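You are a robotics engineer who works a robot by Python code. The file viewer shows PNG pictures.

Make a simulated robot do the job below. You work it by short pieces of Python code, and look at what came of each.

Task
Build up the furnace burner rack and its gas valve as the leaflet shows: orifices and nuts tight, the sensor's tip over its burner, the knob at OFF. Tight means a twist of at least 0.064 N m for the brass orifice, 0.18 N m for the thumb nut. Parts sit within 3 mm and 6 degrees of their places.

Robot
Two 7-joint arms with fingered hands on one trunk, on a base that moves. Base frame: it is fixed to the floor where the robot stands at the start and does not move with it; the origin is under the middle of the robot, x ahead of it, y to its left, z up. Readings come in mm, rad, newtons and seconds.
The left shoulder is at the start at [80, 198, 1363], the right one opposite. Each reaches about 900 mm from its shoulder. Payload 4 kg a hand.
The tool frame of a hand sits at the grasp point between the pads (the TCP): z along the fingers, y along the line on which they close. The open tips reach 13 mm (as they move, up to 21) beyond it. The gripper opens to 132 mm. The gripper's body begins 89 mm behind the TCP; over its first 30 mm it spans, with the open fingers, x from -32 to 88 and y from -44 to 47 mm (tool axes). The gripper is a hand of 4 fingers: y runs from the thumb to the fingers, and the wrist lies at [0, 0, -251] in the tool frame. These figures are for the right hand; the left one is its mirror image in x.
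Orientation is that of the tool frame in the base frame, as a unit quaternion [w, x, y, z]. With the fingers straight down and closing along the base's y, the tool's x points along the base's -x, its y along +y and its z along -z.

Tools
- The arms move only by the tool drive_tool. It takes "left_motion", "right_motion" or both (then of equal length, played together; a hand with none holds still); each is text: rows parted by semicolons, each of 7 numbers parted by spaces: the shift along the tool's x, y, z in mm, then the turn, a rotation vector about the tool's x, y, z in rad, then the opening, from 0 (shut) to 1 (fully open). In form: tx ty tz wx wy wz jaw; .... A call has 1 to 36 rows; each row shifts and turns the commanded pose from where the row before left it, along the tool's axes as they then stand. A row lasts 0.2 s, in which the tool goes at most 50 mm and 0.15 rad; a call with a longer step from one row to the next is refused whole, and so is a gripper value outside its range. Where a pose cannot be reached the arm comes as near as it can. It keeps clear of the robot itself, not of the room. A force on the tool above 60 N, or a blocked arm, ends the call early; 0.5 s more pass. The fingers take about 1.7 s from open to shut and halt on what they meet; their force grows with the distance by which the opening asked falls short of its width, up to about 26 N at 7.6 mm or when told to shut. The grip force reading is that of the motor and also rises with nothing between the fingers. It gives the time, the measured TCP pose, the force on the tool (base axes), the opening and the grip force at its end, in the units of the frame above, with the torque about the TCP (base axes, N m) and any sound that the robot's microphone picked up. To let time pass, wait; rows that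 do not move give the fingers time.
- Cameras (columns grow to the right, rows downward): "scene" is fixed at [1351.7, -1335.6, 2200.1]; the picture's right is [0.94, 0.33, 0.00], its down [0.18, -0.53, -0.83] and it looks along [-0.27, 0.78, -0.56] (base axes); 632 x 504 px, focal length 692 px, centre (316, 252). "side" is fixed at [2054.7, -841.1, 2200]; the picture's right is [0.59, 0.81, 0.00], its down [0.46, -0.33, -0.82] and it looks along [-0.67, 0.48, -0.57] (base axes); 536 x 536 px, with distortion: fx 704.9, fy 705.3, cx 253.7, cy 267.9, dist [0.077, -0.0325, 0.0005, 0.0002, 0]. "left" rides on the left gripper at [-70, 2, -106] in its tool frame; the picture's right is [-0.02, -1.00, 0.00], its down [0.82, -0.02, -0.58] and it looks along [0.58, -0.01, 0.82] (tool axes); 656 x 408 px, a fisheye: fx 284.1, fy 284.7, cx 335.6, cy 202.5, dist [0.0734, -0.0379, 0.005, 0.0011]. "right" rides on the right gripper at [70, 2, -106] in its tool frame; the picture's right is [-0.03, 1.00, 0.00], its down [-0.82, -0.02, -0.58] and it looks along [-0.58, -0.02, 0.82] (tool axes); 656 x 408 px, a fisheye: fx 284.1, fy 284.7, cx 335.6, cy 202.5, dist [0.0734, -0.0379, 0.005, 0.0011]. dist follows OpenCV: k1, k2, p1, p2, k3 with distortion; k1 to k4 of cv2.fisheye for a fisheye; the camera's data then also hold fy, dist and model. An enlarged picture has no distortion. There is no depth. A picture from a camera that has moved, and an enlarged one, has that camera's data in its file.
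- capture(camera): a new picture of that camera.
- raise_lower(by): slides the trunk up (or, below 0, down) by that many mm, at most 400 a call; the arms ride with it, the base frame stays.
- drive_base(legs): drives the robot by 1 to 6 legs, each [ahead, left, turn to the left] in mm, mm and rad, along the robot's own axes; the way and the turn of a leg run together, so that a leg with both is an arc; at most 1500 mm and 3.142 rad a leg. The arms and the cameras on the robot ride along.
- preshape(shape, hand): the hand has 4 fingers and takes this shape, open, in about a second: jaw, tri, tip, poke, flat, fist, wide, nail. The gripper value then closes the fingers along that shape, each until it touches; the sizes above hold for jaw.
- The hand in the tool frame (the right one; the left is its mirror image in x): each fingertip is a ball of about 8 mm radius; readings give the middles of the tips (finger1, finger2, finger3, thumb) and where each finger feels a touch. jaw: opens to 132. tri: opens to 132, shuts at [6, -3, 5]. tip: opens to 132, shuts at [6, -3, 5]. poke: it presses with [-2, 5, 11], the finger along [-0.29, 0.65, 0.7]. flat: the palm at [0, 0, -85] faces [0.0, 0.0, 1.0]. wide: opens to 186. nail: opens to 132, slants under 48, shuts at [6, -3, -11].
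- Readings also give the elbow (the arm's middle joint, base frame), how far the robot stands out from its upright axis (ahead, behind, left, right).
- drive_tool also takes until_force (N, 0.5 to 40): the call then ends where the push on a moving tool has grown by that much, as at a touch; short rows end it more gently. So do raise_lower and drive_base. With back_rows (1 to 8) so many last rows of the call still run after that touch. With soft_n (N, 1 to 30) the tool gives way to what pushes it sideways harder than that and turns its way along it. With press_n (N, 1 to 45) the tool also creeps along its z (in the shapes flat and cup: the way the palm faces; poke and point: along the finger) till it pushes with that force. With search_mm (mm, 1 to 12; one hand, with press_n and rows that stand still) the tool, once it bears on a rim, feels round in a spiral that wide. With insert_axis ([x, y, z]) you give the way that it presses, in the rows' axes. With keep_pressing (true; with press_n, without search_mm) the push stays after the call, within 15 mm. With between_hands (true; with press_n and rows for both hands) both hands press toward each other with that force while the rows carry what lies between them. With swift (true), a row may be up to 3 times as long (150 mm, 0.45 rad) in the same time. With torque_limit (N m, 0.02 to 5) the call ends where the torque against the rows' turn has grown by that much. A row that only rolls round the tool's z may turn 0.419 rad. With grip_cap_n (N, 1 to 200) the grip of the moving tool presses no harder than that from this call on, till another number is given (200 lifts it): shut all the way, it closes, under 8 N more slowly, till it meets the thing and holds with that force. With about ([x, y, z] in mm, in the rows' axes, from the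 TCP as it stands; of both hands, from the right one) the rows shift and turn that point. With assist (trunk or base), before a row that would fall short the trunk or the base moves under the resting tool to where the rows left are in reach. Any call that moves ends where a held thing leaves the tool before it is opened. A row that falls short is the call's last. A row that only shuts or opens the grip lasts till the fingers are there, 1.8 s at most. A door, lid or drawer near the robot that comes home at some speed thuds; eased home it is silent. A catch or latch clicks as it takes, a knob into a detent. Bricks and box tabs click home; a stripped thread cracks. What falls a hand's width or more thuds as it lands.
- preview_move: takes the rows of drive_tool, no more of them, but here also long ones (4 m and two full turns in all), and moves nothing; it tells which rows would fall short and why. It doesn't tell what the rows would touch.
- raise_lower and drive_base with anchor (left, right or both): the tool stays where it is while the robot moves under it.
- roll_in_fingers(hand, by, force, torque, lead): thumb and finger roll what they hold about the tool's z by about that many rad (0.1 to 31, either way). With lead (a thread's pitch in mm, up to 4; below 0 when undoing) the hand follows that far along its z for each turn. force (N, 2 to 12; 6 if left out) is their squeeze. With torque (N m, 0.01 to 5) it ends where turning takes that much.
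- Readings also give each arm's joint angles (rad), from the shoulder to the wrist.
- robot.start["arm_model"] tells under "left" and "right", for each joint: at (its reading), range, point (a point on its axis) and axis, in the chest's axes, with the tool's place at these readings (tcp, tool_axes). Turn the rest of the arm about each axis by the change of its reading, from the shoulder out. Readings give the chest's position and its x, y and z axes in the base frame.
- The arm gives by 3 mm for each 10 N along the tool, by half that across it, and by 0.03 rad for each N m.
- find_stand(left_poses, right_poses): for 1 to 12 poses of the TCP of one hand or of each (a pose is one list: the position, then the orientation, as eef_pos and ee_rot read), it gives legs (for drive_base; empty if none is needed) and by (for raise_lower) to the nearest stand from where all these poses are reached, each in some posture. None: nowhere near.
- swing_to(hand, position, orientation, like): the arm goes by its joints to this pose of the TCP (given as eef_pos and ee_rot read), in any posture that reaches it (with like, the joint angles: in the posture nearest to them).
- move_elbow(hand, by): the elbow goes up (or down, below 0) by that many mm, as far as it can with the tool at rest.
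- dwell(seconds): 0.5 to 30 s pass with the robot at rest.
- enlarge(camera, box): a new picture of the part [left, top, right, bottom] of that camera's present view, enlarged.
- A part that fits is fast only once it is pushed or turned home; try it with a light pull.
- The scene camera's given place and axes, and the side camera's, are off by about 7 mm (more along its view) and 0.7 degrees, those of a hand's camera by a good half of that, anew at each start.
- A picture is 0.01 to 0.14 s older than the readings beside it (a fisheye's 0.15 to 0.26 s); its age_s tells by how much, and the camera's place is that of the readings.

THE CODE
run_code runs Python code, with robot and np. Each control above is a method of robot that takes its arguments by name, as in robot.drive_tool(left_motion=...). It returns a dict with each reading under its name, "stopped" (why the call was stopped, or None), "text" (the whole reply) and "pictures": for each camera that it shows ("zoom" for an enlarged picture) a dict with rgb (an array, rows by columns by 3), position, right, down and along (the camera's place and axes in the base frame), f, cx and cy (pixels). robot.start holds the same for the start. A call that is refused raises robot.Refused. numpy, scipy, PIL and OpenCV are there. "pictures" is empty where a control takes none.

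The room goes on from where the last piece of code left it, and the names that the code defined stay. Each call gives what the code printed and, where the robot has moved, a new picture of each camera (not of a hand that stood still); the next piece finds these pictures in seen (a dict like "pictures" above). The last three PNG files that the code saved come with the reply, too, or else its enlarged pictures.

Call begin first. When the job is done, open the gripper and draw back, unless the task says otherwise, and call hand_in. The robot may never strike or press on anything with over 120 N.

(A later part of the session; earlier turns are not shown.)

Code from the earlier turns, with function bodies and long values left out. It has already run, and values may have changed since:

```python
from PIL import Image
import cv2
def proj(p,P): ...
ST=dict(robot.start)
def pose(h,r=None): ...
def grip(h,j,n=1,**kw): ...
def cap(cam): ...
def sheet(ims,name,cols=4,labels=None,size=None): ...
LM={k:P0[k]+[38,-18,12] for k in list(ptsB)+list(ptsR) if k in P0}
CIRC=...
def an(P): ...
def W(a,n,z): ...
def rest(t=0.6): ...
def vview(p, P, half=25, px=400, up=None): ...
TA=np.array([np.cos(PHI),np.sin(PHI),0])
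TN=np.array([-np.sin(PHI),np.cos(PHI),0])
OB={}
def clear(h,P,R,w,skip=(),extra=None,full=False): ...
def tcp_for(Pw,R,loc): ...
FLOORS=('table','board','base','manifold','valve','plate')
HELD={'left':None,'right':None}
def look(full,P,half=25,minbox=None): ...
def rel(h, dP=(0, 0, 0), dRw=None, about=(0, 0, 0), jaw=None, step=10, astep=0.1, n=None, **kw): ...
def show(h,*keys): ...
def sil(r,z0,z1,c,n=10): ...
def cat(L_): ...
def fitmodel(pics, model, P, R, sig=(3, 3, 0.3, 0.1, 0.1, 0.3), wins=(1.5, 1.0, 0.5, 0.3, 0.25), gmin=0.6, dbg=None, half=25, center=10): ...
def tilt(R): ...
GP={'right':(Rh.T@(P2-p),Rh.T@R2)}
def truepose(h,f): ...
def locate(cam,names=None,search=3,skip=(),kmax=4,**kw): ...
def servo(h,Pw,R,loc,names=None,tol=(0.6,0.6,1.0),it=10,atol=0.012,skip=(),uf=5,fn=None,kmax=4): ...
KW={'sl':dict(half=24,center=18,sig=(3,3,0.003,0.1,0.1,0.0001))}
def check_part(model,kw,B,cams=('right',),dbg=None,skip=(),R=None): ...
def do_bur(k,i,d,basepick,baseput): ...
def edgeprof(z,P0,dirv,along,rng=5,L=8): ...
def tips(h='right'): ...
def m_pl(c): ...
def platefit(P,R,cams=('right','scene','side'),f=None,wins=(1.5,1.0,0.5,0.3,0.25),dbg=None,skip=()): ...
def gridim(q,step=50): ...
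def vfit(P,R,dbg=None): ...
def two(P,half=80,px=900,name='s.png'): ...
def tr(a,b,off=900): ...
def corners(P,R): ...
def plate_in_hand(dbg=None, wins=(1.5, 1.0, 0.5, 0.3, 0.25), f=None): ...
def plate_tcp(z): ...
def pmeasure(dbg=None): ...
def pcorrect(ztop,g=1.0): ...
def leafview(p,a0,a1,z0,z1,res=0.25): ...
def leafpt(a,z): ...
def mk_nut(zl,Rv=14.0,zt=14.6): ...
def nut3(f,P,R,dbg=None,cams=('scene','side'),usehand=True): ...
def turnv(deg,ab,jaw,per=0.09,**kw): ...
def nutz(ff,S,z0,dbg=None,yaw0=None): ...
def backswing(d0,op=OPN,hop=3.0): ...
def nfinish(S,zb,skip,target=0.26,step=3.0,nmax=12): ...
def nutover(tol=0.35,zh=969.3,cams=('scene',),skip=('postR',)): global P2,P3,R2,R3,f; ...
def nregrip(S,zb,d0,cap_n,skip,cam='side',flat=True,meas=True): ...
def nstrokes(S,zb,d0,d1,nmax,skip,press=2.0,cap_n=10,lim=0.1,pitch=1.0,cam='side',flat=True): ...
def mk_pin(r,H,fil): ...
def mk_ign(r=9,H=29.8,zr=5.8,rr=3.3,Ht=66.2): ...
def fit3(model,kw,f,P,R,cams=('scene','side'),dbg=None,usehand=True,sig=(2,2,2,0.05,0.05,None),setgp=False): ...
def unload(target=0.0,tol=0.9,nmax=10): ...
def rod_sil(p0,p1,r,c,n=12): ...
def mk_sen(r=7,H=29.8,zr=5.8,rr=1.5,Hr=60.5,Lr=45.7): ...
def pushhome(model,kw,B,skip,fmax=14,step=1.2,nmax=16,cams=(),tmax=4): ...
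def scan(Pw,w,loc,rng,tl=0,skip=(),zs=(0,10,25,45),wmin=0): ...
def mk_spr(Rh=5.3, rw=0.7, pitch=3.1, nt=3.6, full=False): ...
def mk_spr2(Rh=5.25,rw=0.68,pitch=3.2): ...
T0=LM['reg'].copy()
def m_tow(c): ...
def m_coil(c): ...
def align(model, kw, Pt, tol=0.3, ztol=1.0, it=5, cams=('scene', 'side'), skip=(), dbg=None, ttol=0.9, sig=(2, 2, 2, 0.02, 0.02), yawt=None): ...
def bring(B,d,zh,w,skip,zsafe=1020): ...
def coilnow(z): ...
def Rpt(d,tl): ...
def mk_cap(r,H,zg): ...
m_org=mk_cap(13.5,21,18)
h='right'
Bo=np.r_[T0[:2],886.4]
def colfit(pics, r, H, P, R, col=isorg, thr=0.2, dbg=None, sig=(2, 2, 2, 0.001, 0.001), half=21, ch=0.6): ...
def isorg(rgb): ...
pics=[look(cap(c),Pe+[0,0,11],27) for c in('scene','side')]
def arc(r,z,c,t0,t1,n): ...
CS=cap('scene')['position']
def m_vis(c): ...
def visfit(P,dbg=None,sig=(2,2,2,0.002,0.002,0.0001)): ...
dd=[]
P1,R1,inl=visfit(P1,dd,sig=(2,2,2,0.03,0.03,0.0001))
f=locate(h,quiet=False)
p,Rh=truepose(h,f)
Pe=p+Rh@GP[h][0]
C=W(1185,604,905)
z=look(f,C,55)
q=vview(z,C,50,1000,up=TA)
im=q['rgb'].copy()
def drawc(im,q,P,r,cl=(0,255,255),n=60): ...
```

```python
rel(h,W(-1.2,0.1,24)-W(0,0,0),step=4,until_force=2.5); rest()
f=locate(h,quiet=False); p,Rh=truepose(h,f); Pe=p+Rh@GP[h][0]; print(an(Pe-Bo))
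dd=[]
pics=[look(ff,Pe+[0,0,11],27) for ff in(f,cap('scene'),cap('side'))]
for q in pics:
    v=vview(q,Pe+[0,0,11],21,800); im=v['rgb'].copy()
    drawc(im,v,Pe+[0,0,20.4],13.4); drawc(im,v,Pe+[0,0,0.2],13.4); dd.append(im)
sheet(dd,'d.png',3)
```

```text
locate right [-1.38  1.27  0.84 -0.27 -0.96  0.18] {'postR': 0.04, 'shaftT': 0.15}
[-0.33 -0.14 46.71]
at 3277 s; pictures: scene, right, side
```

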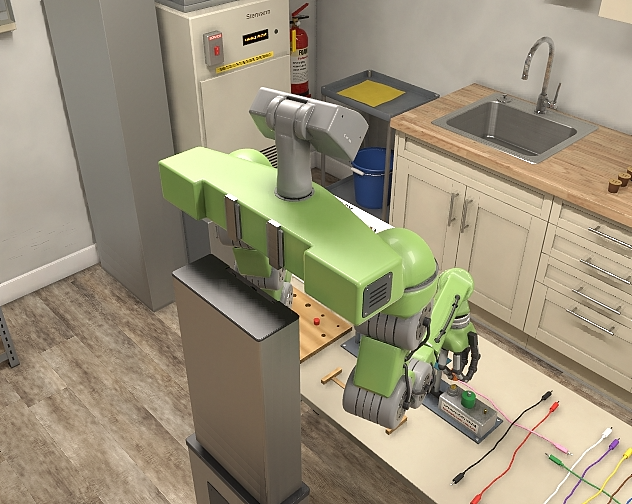

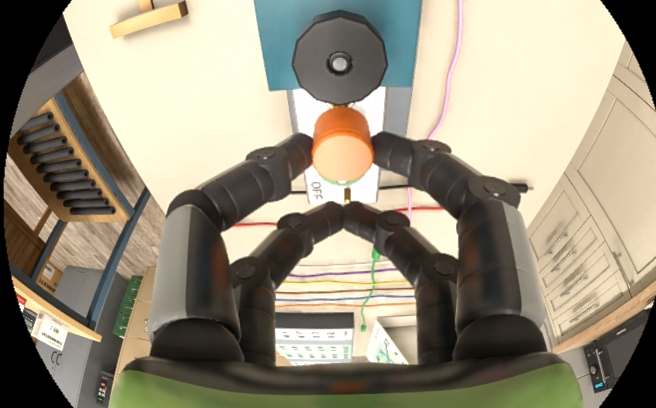

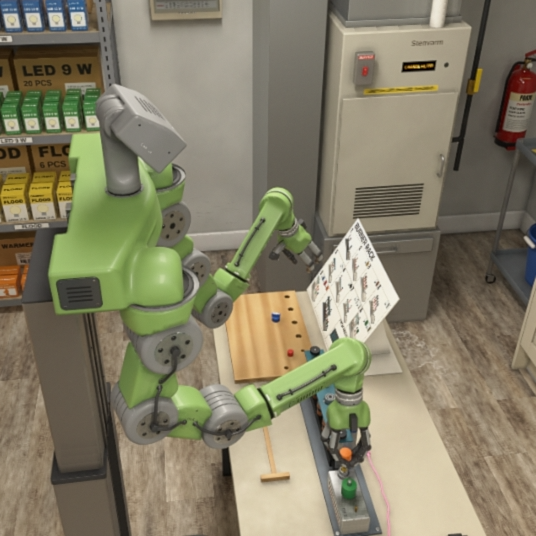

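```python
sheet(dd,'d2.png',2)
```

```text
at 3277 s; pictures: d2.png
```

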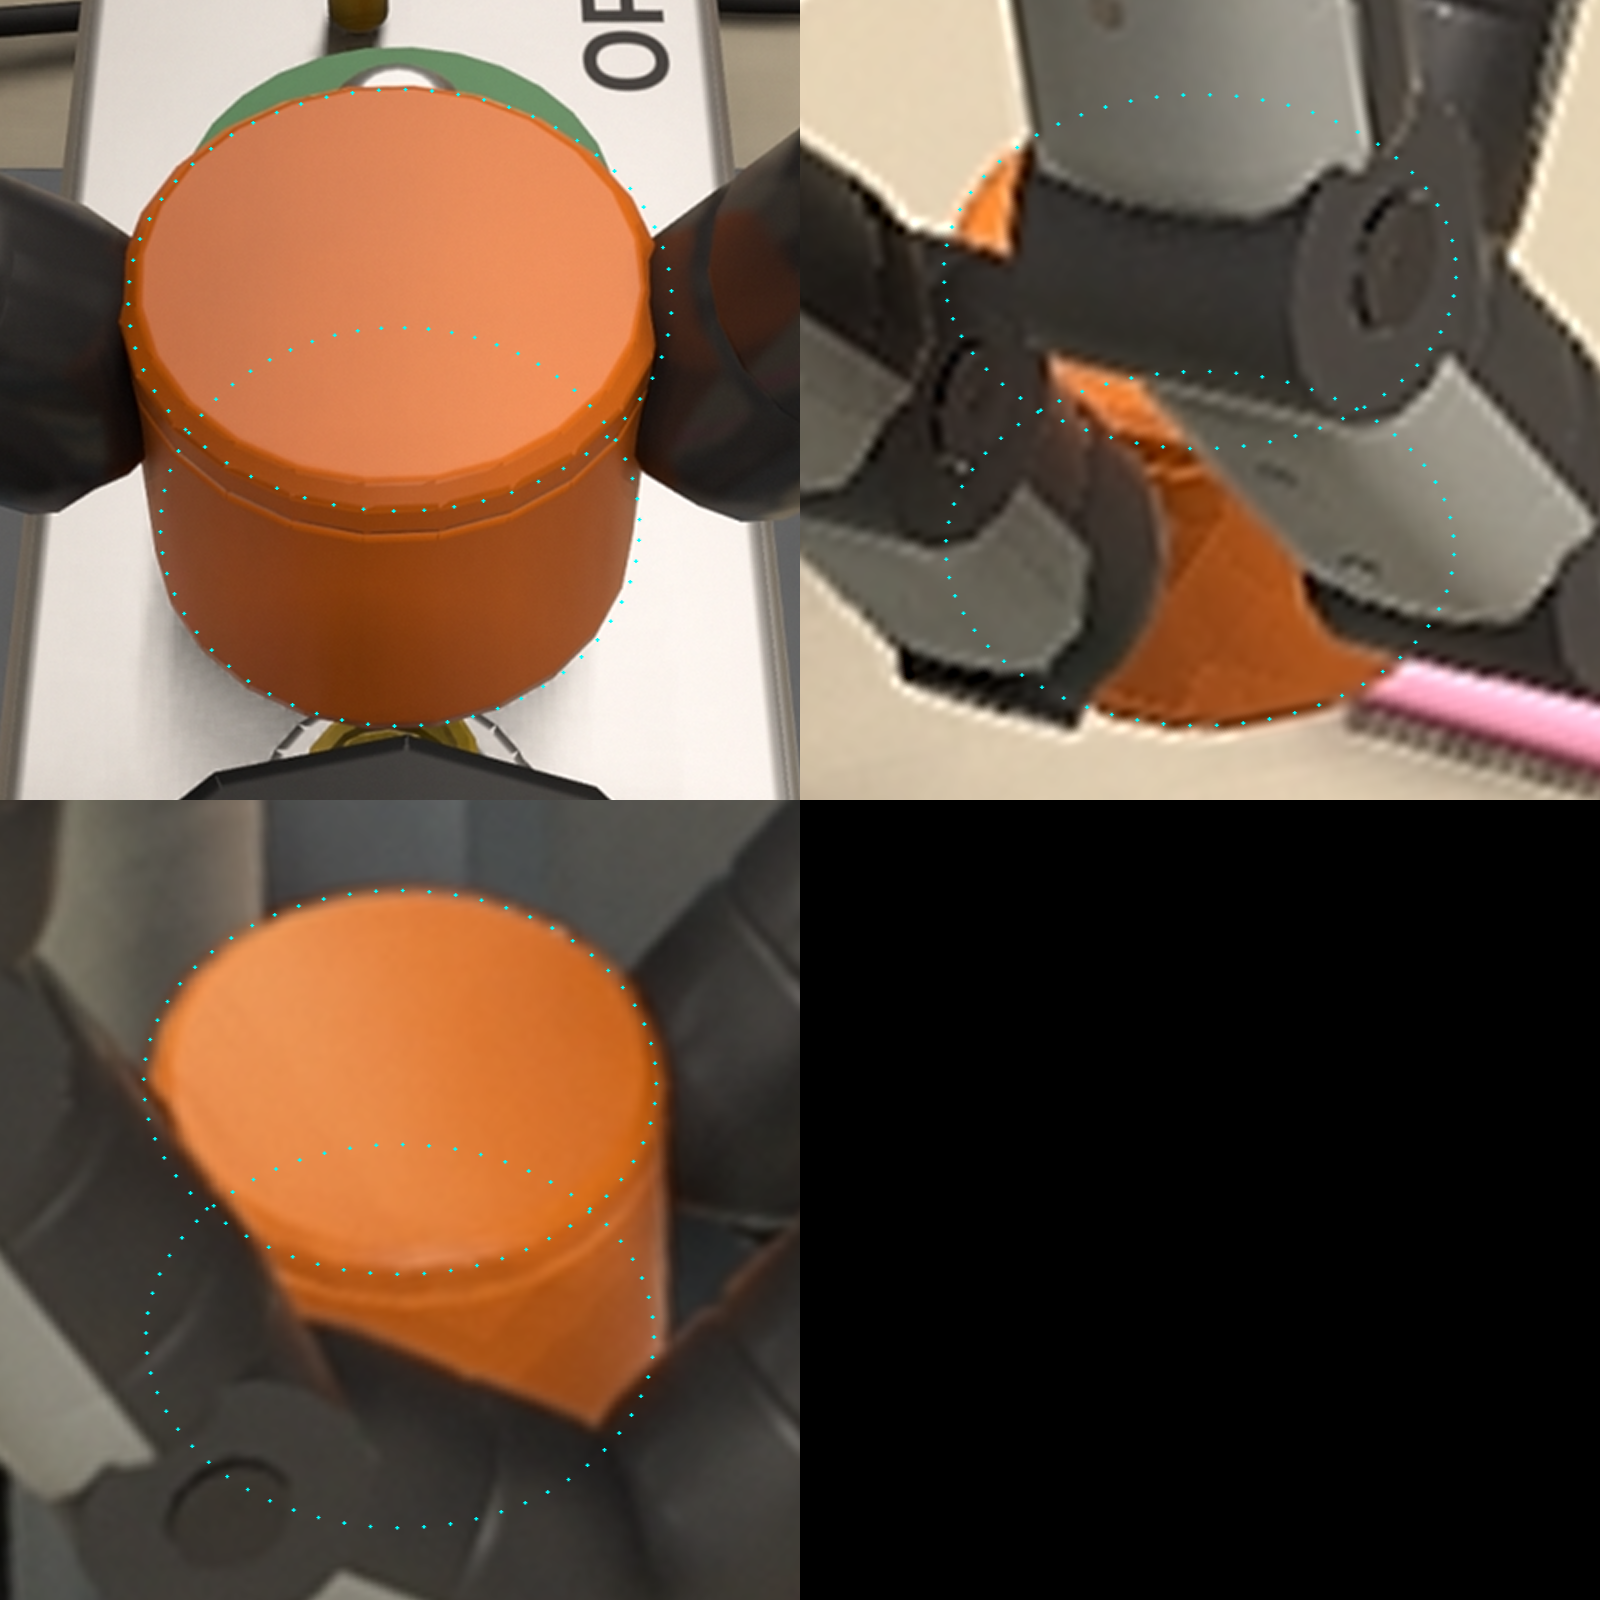

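```python
Pc=Pe+0.4*TN+0.1*TA; GP[h]=(Rh.T@(Pc-p),Rh.T.copy()); Rkeep=Rh.copy(); g=GP[h][0]
r=rel(h,np.r_[Bo[:2],909]-Pc,step=4,until_force=2.0)
f=servo(h,np.r_[Bo[:2],908],Rkeep,g,tol=(0.35,0.35,1),uf=2,it=5)
r=rel(h,[0,0,-8],step=1.5,until_force=2.0)
f=servo(h,np.r_[Bo[:2],899.6],Rkeep,g,tol=(0.3,0.3,0.8),uf=2,it=5); show(h)
def ovl3(f,Pe,r=13.4,H=20.4,half=21,name='d.png',extra=True):
    dd=[]
    for i,ff in enumerate((f,cap('scene'),cap('side'))):
        C=Pe+[0,0,H/2]+(TA*12 if i==0 and extra else 0); hf=half*(1.5 if i==0 and extra else 1)
        q=look(ff,C,hf+6); v=vview(q,C,hf,640); im=v['rgb'].copy()
        drawc(im,v,Pe+[0,0,H],r); drawc(im,v,Pe+[0,0,0.2],r)
        if i==0 and extra: drawc(im,v,LM['stemT'],2.95,n=20); drawc(im,v,np.r_[LM['stemT'][:2],904.4],17)
        dd.append(im)
    sheet(dd,name,3)
p,Rh=truepose(h,f); Pe=p+Rh@g; print(an(Pe-Bo)); ovl3(f,Pe)
```

```text
servo it 0 e(tool) [0.3  0.25 0.81] ang [-1.38  0.74  0.87] n 1 OK
  servo it 5 e(tool) [-0.24  0.07  0.  ] ang [-1.39  1.5   0.61] n 2 OK
   force [-0.3, -0.5, -0.1] | ft_torque [0.0, -0.02, 0.02] | grip_width 15.7 | gripper_force 9.8 | tcp [1167.47  603.63  924.1 ] psi -90.4
   > right_mean force: [-0.03, 0.08, -0.33]
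   > right_touch: [[18.8, 13.5, 3.9], -, -, [18.2, -12.6, 3.3]]
   > stops so far: 2, the hardest at 62 N
[-0.23 -0.07 13.15]
at 3287 s; pictures: scene, right, side, d.png
```

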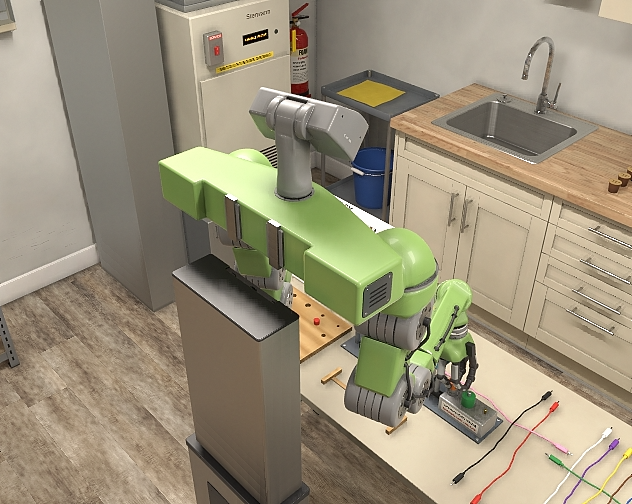

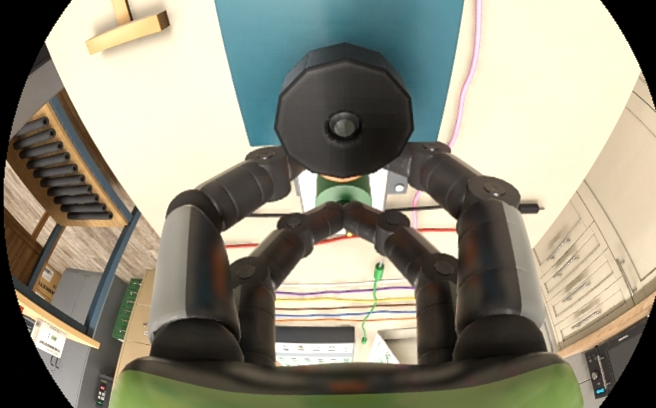

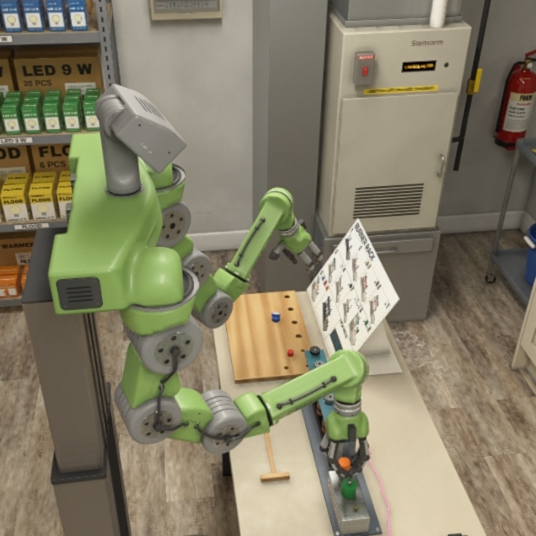

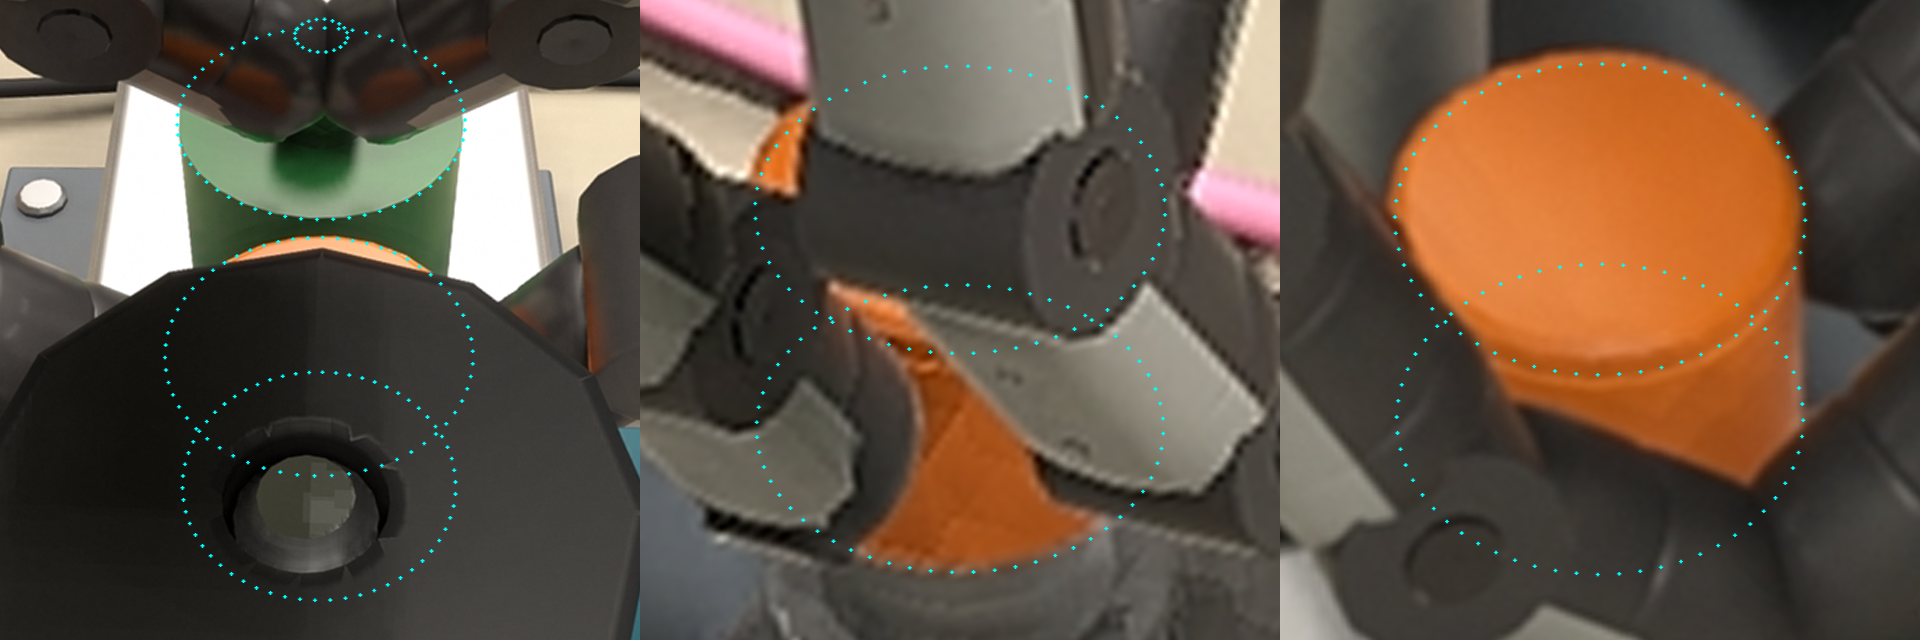

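```python
rel(h,TA*0.65+TN*0.1,step=1); rest()
def hstat():
    f=locate(h,quiet=True,names=['postR']); p,Rh=truepose(h,f); Pe=p+Rh@GP[h][0]; return f,Pe
for i in range(9):
    r=rel(h,[0,0,-1.0],step=0.5); tx=r['text']; rest(0.5); F=an(ST['right_mean force']); f,Pe=hstat()
    print(i,'F',F,'cap',an(Pe-Bo),'enc z %.2f'%pose(h)[0][2],'snap' in tx+ST['text'])
    if F[2]>2.2 or np.linalg.norm(F[:2])>2.5 or Pe[2]<891.5: break
show(h); ovl3(f,Pe)
```

```text
0 F [ 0.16 -0.45 -0.55] cap [-0.45 -0.13 12.82] enc z 922.20 False
1 F [-0.21  0.05  0.29] cap [-0.07  0.3  11.44] enc z 921.20 False
2 F [ 0.06 -0.17 -0.06] cap [ 0.28  0.45 10.4 ] enc z 920.80 False
3 F [-0.2  -0.32 -0.11] cap [-0.08 -0.12  9.79] enc z 920.30 False
4 F [-0.02 -0.27  0.02] cap [-0.34  0.31  9.24] enc z 917.70 False
5 F [-0.16  0.02  0.37] cap [0.32 0.22 7.47] enc z 916.30 False
6 F [-0.11 -0.59  0.17] cap [0.16 0.59 6.89] enc z 916.30 False
7 F [-0.21 -0.42 -0.12] cap [0.76 0.24 5.55] enc z 915.90 False
8 F [-0.08  0.52  0.05] cap [ 0.37 -0.1   4.41] enc z 913.90 False
   force [0.0, 0.4, 0.9] | ft_torque [-0.02, 0.01, 0.02] | grip_width 15.7 | gripper_force 10.1 | tcp [1167.94  604.23  913.9 ] psi -90.5
   > right_mean force: [0.18, 0.49, 0.05]
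   > right_touch: [[19.0, 13.2, 3.7], -, -, [18.1, -13.2, 4.2]]
   > stops so far: 2, the hardest at 62 N
at 3298 s; pictures: scene, right, side, d.png
```

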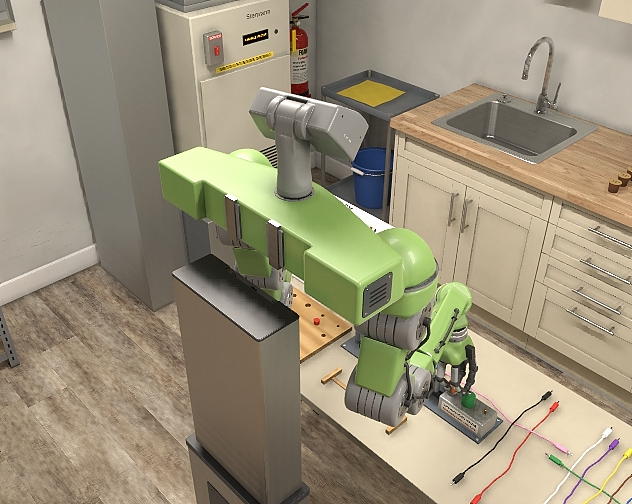

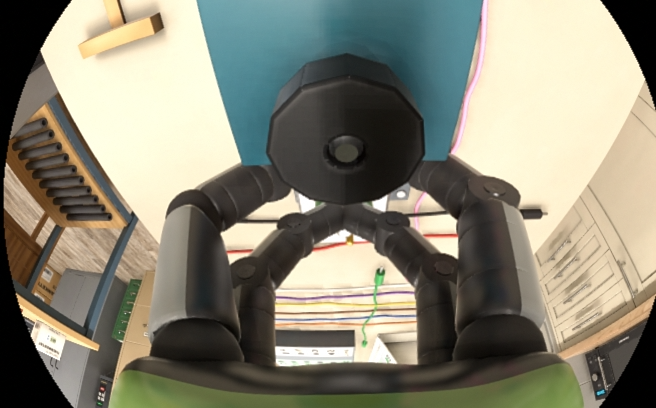

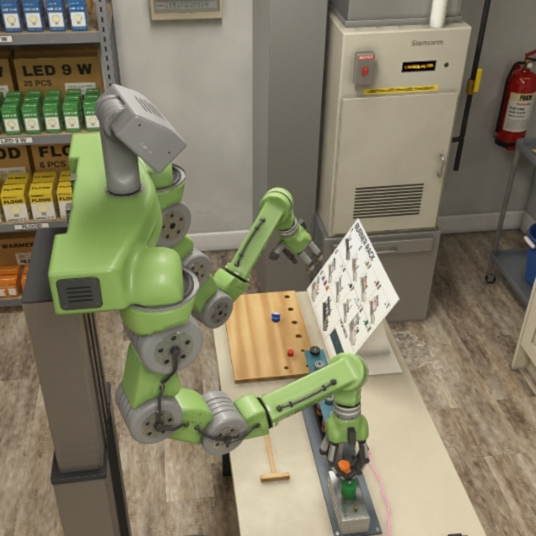

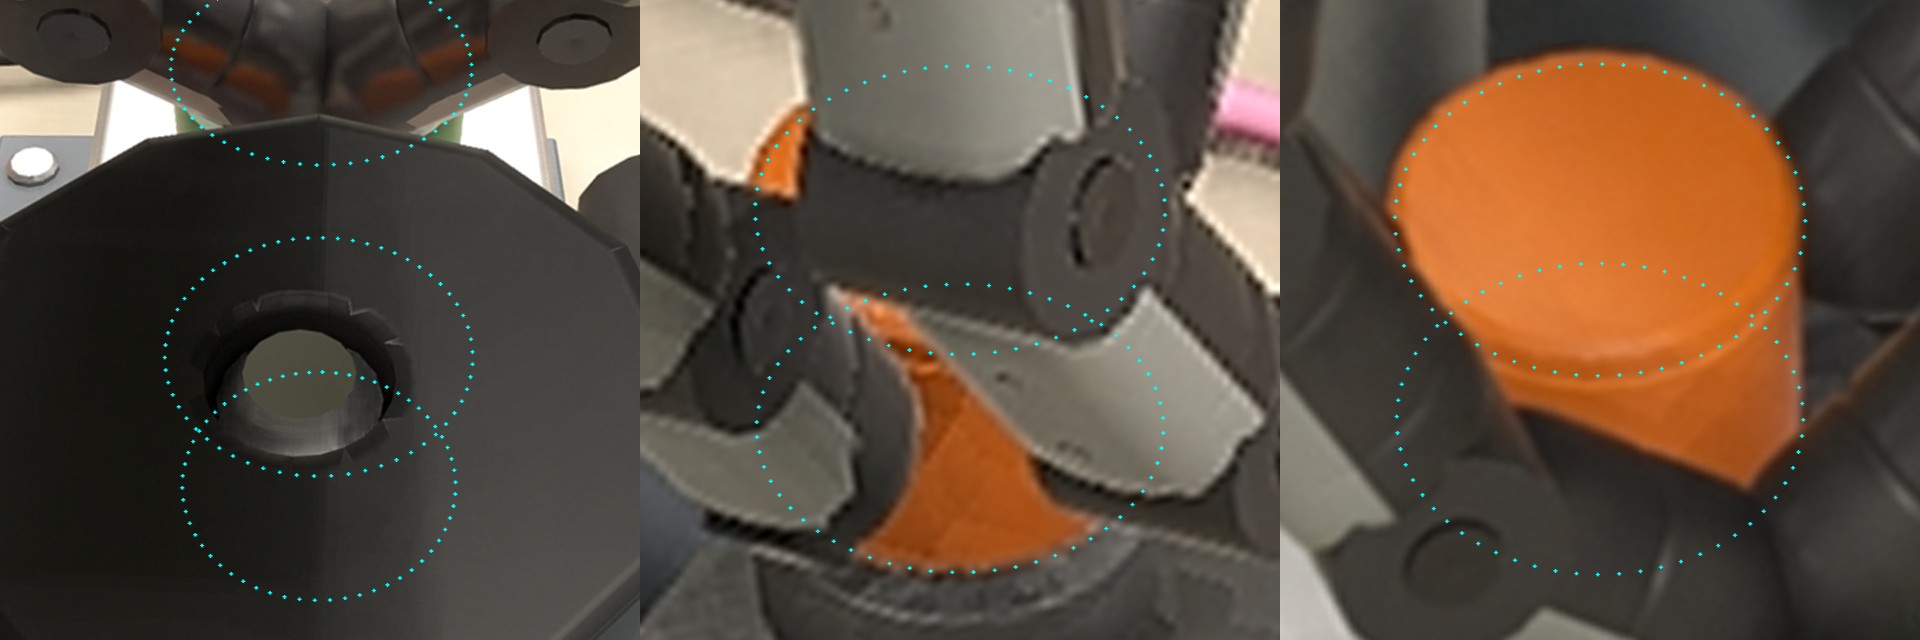

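```python
for i in range(3):
    r=rel(h,[0,0,-0.9],step=0.45); tx=r['text']; rest(0.5); F=an(ST['right_mean force']); Tq=an(ST['right_ft_torque']); f,Pe=hstat()
    print(i,'F',F,Tq,'cap',an(Pe-Bo),'enc z %.2f'%pose(h)[0][2],'snap' in tx+ST['text'],ST['right_touch'] if 'right_touch' in ST else '')
    if F[2]>1.5 or np.linalg.norm(F[:2])>2.5: break
show(h); ovl3(f,Pe)
```

```text
0 F [ 0.16 -0.31  1.41] [-0.03 -0.04 -0.03] cap [-0.36  0.43  4.37] enc z 914.20 False [[19.4, 13.0, 3.9], None, None, [17.6, -12.5, 3.7]]
1 F [-0.44  0.04  3.44] [-0.   -0.04  0.02] cap [-0.24  0.37  4.2 ] enc z 914.10 False [[19.6, 12.8, 4.0], None, None, [18.3, -12.7, 3.4]]
   force [-0.7, -0.4, 3.6] | ft_torque [-0.02, -0.03, 0.02] | grip_width 15.7 | gripper_force 9.7 | tcp [1168.6   603.45  914.1 ] psi -90.5
   > right_mean force: [-0.37, 0.25, 3.44]
   > right_touch: [[19.6, 12.8, 4.0], -, -, [18.3, -12.7, 3.4]]
   > stops so far: 2, the hardest at 62 N
at 3300 s; pictures: scene, side, d.png
```

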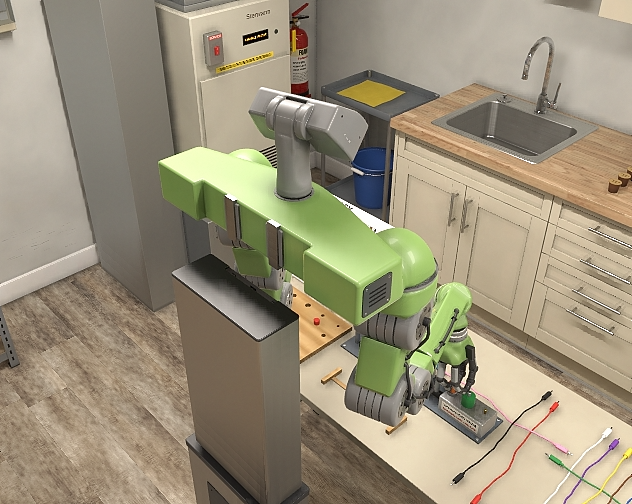

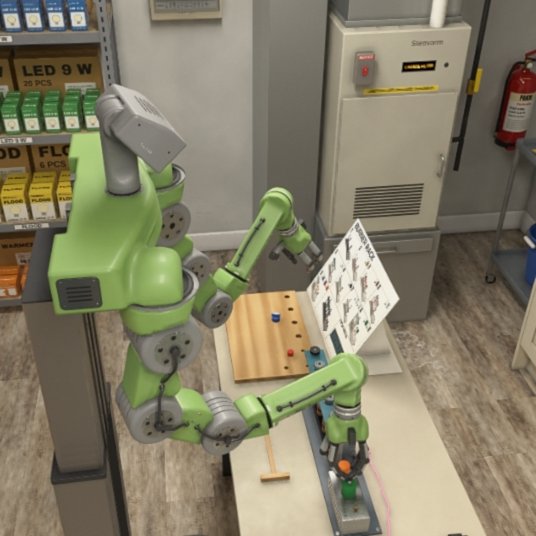

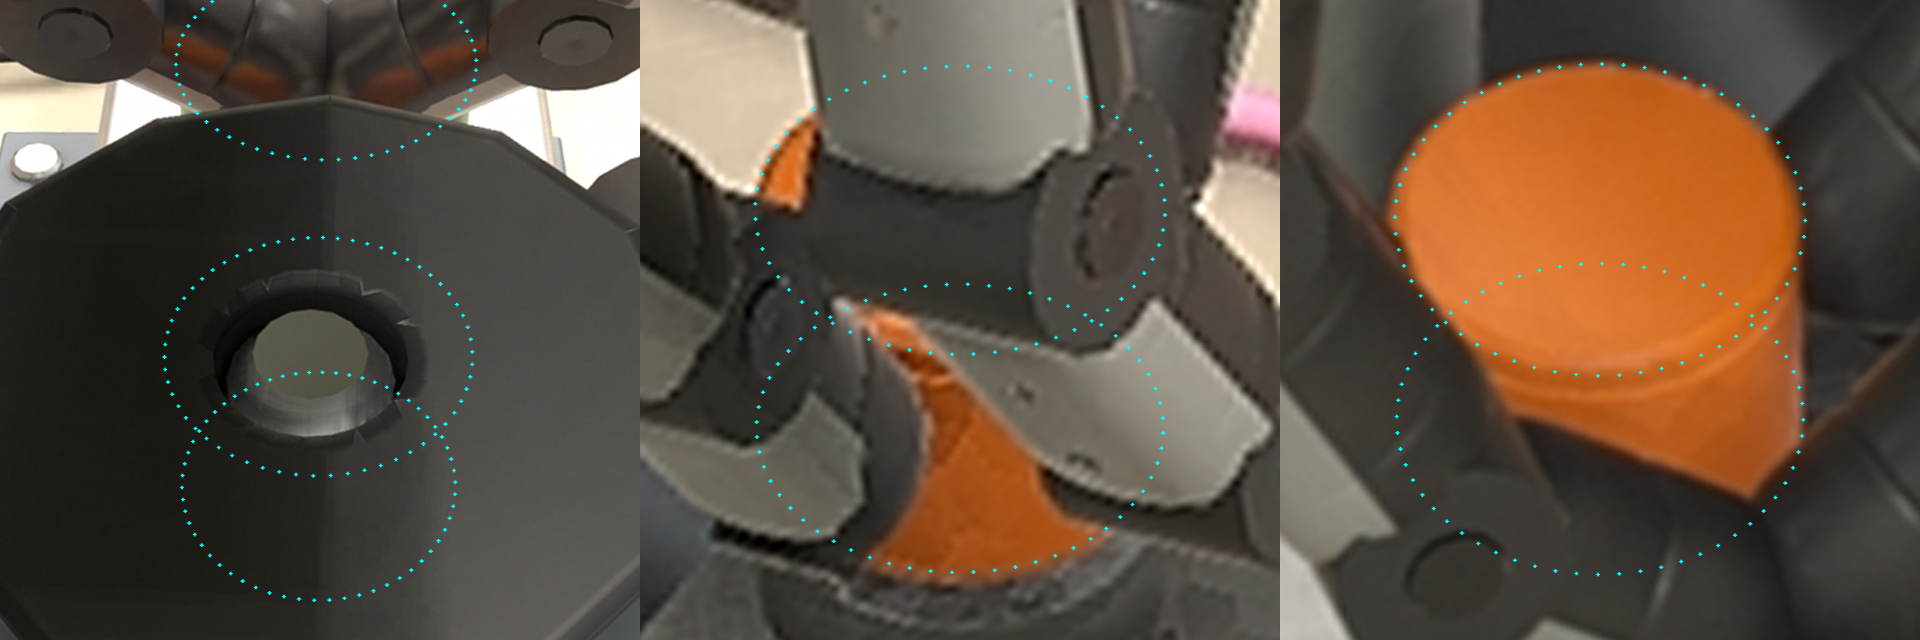

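```python
rel(h,[0,0,3.2],step=0.8); rest(); show(h)
grip(h,0.28); rest(); show(h); HELD[h]=None
r=rel(h,[0,0,42],step=4,until_force=3); rest()
f=locate(h,quiet=False); dd=[]
P1,R1=check_part(m_org,KW['org'],Bo+[0,0,1],cams=('right','scene','side'),dbg=dd); print(an(P1-Bo)); sheet(dd,'d.png',3)
two(T0+[0,0,5],30)
```

```text
force [-0.4, 0.0, 0.4] | ft_torque [-0.01, 0.01, 0.0] | grip_width 15.7 | gripper_force 10.0 | tcp [1168.88  604.18  914.9 ] psi -90.5
   > right_mean force: [-0.36, -0.13, -0.07]
   > right_touch: [[18.3, 12.8, 4.6], -, -, [18.0, -12.8, 4.2]]
   > stops so far: 2, the hardest at 62 N
   force [-0.5, -0.2, -0.5] | ft_torque [0.01, 0.02, -0.03] | grip_width 37.6 | gripper_force 0.0 | tcp [1168.88  604.18  914.9 ] psi -90.5
   > right_mean force: [0.12, 0.17, 0.11]
   > stops so far: 2, the hardest at 62 N
  locate right [-0.45 -0.53  1.3  -0.81 -0.54 -0.58] {'postR': 0.03, 'stemT': 0.04, 'shaftT': 0.08}
  part off its place by [-0.43  0.75 -0.6 ] tilt [ 1.69 -1.23] inl 0.60
[-0.43  0.75  0.4 ]
at 3307 s; pictures: scene, right, side, d.png, s.png
```

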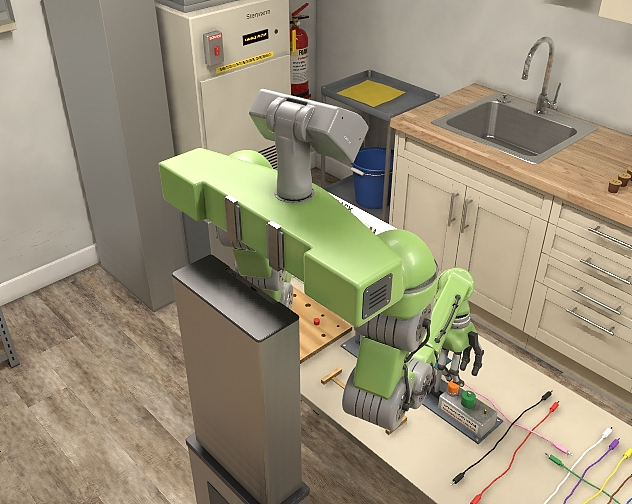

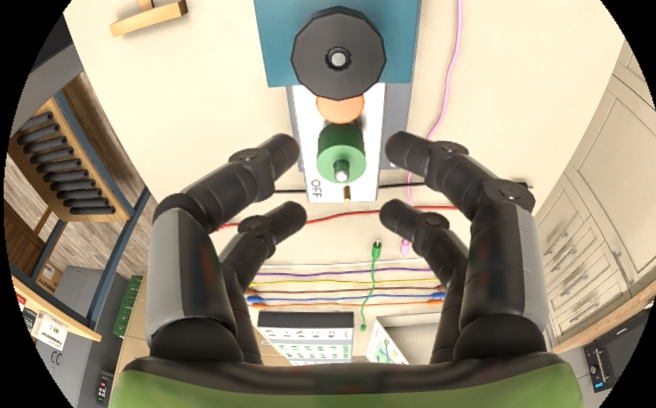

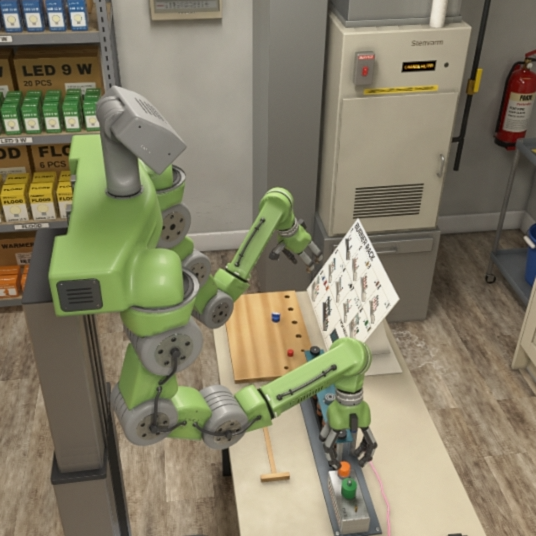

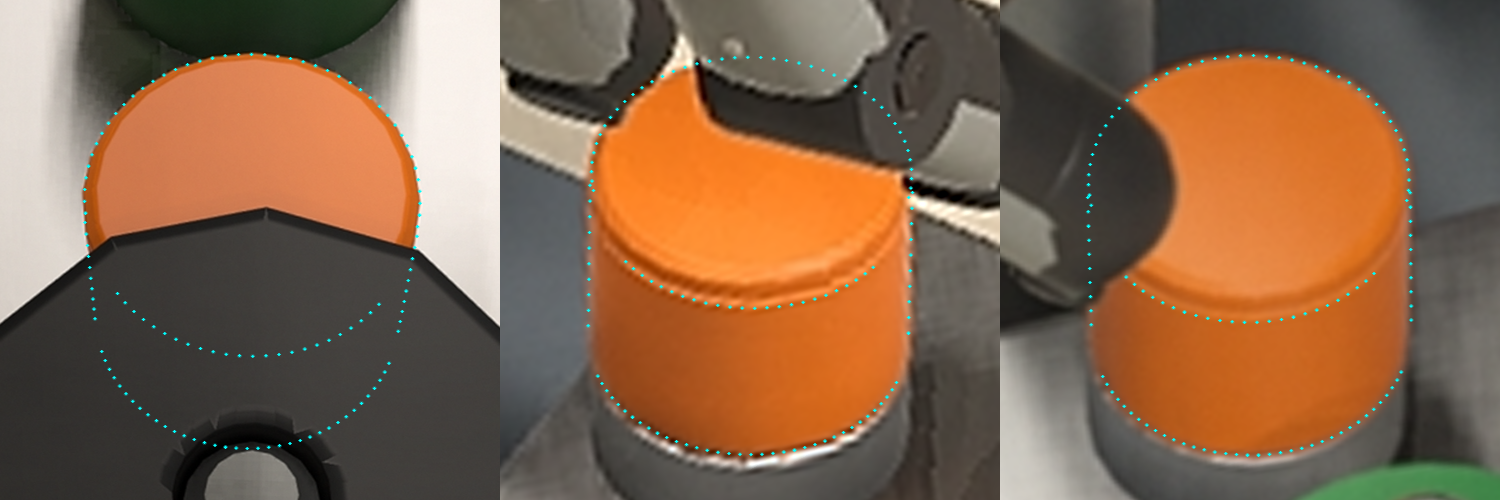

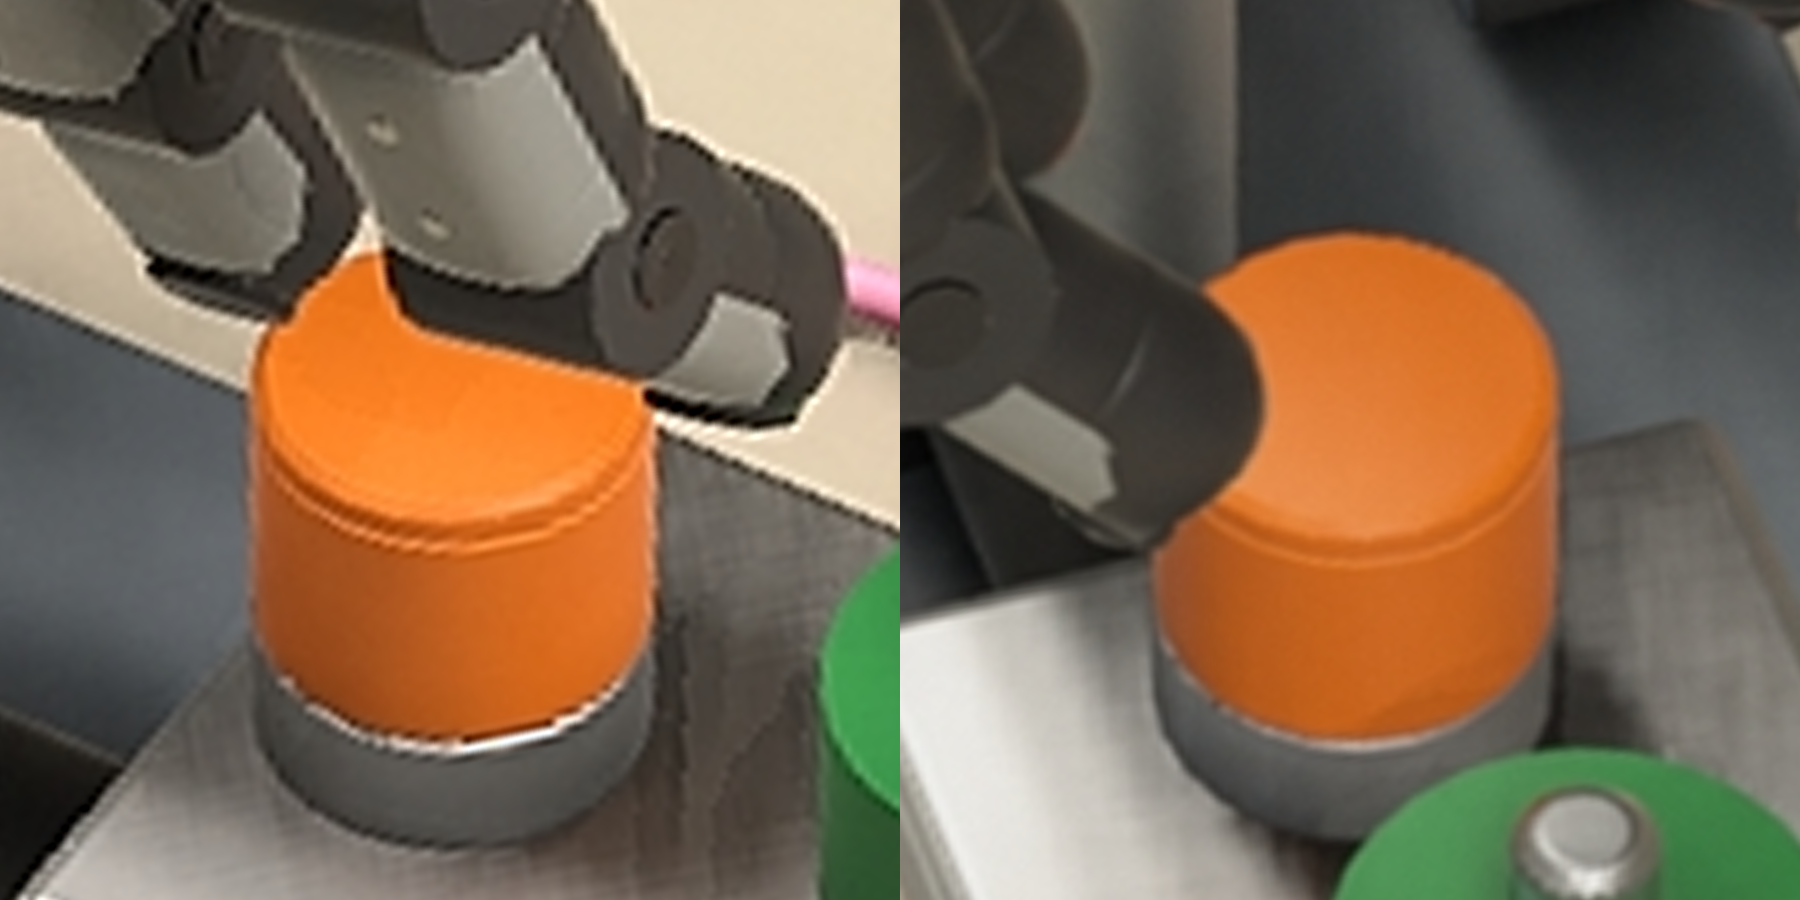

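```python
R=Rpt(-90,-15); LP=np.array([18.3,0.5,5.0])
for z in (907.4+8,907.4+10,907.4+14,907.4+30):
    print(z,[(k,round(float(v),1)) for k,v in clear(h,tcp_for(np.r_[Bo[:2],z]-TA*0.5,R,LP),R,0,FLOORS,full=True)[:4]])
grip(h,0,grip_cap_n=12); rest(); show(h)
f=servo(h,np.r_[Bo[:2],907.4+16]-TA*0.5,R,LP,tol=(0.6,0.6,1),uf=2.5); show(h)
two(T0+[0,0,15],30)
```

```text
915.4 [('reg', 2.7), ('stem', 5.3), ('coil', 12.2), ('topplate', 13.0)]
917.4 [('reg', 4.7), ('stem', 6.6), ('topplate', 13.1), ('coil', 14.2)]
921.4 [('reg', 8.7), ('stem', 9.7), ('topplate', 13.4), ('coil', 18.2)]
937.4 [('topplate', 17.0), ('nutR', 23.4), ('stem', 24.1), ('reg', 24.7)]
   force [0.6, 0.5, -0.5] | ft_torque [0.0, 0.02, 0.01] | grip_width 0.0 | gripper_force 11.9 | tcp [1170.58  605.23  957.6 ] psi -90.5
   > right_mean force: [0.2, -0.05, 0.1]
   > stops so far: 2, the hardest at 62 N
  servo it 4 e(tool) [-0.13 -0.19  0.4 ] ang [ 4.   -2.27 -1.78] n 1 OK
   force [0.0, -0.7, 0.1] | ft_torque [0.03, 0.03, 0.02] | grip_width 0.0 | gripper_force 12.2 | tcp [1166.29  604.12  932.8 ] psi -89.8
   > right_mean force: [0.45, 0.34, -0.14]
   > stops so far: 2, the hardest at 62 N
at 3316 s; pictures: scene, right, side, s.png
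```

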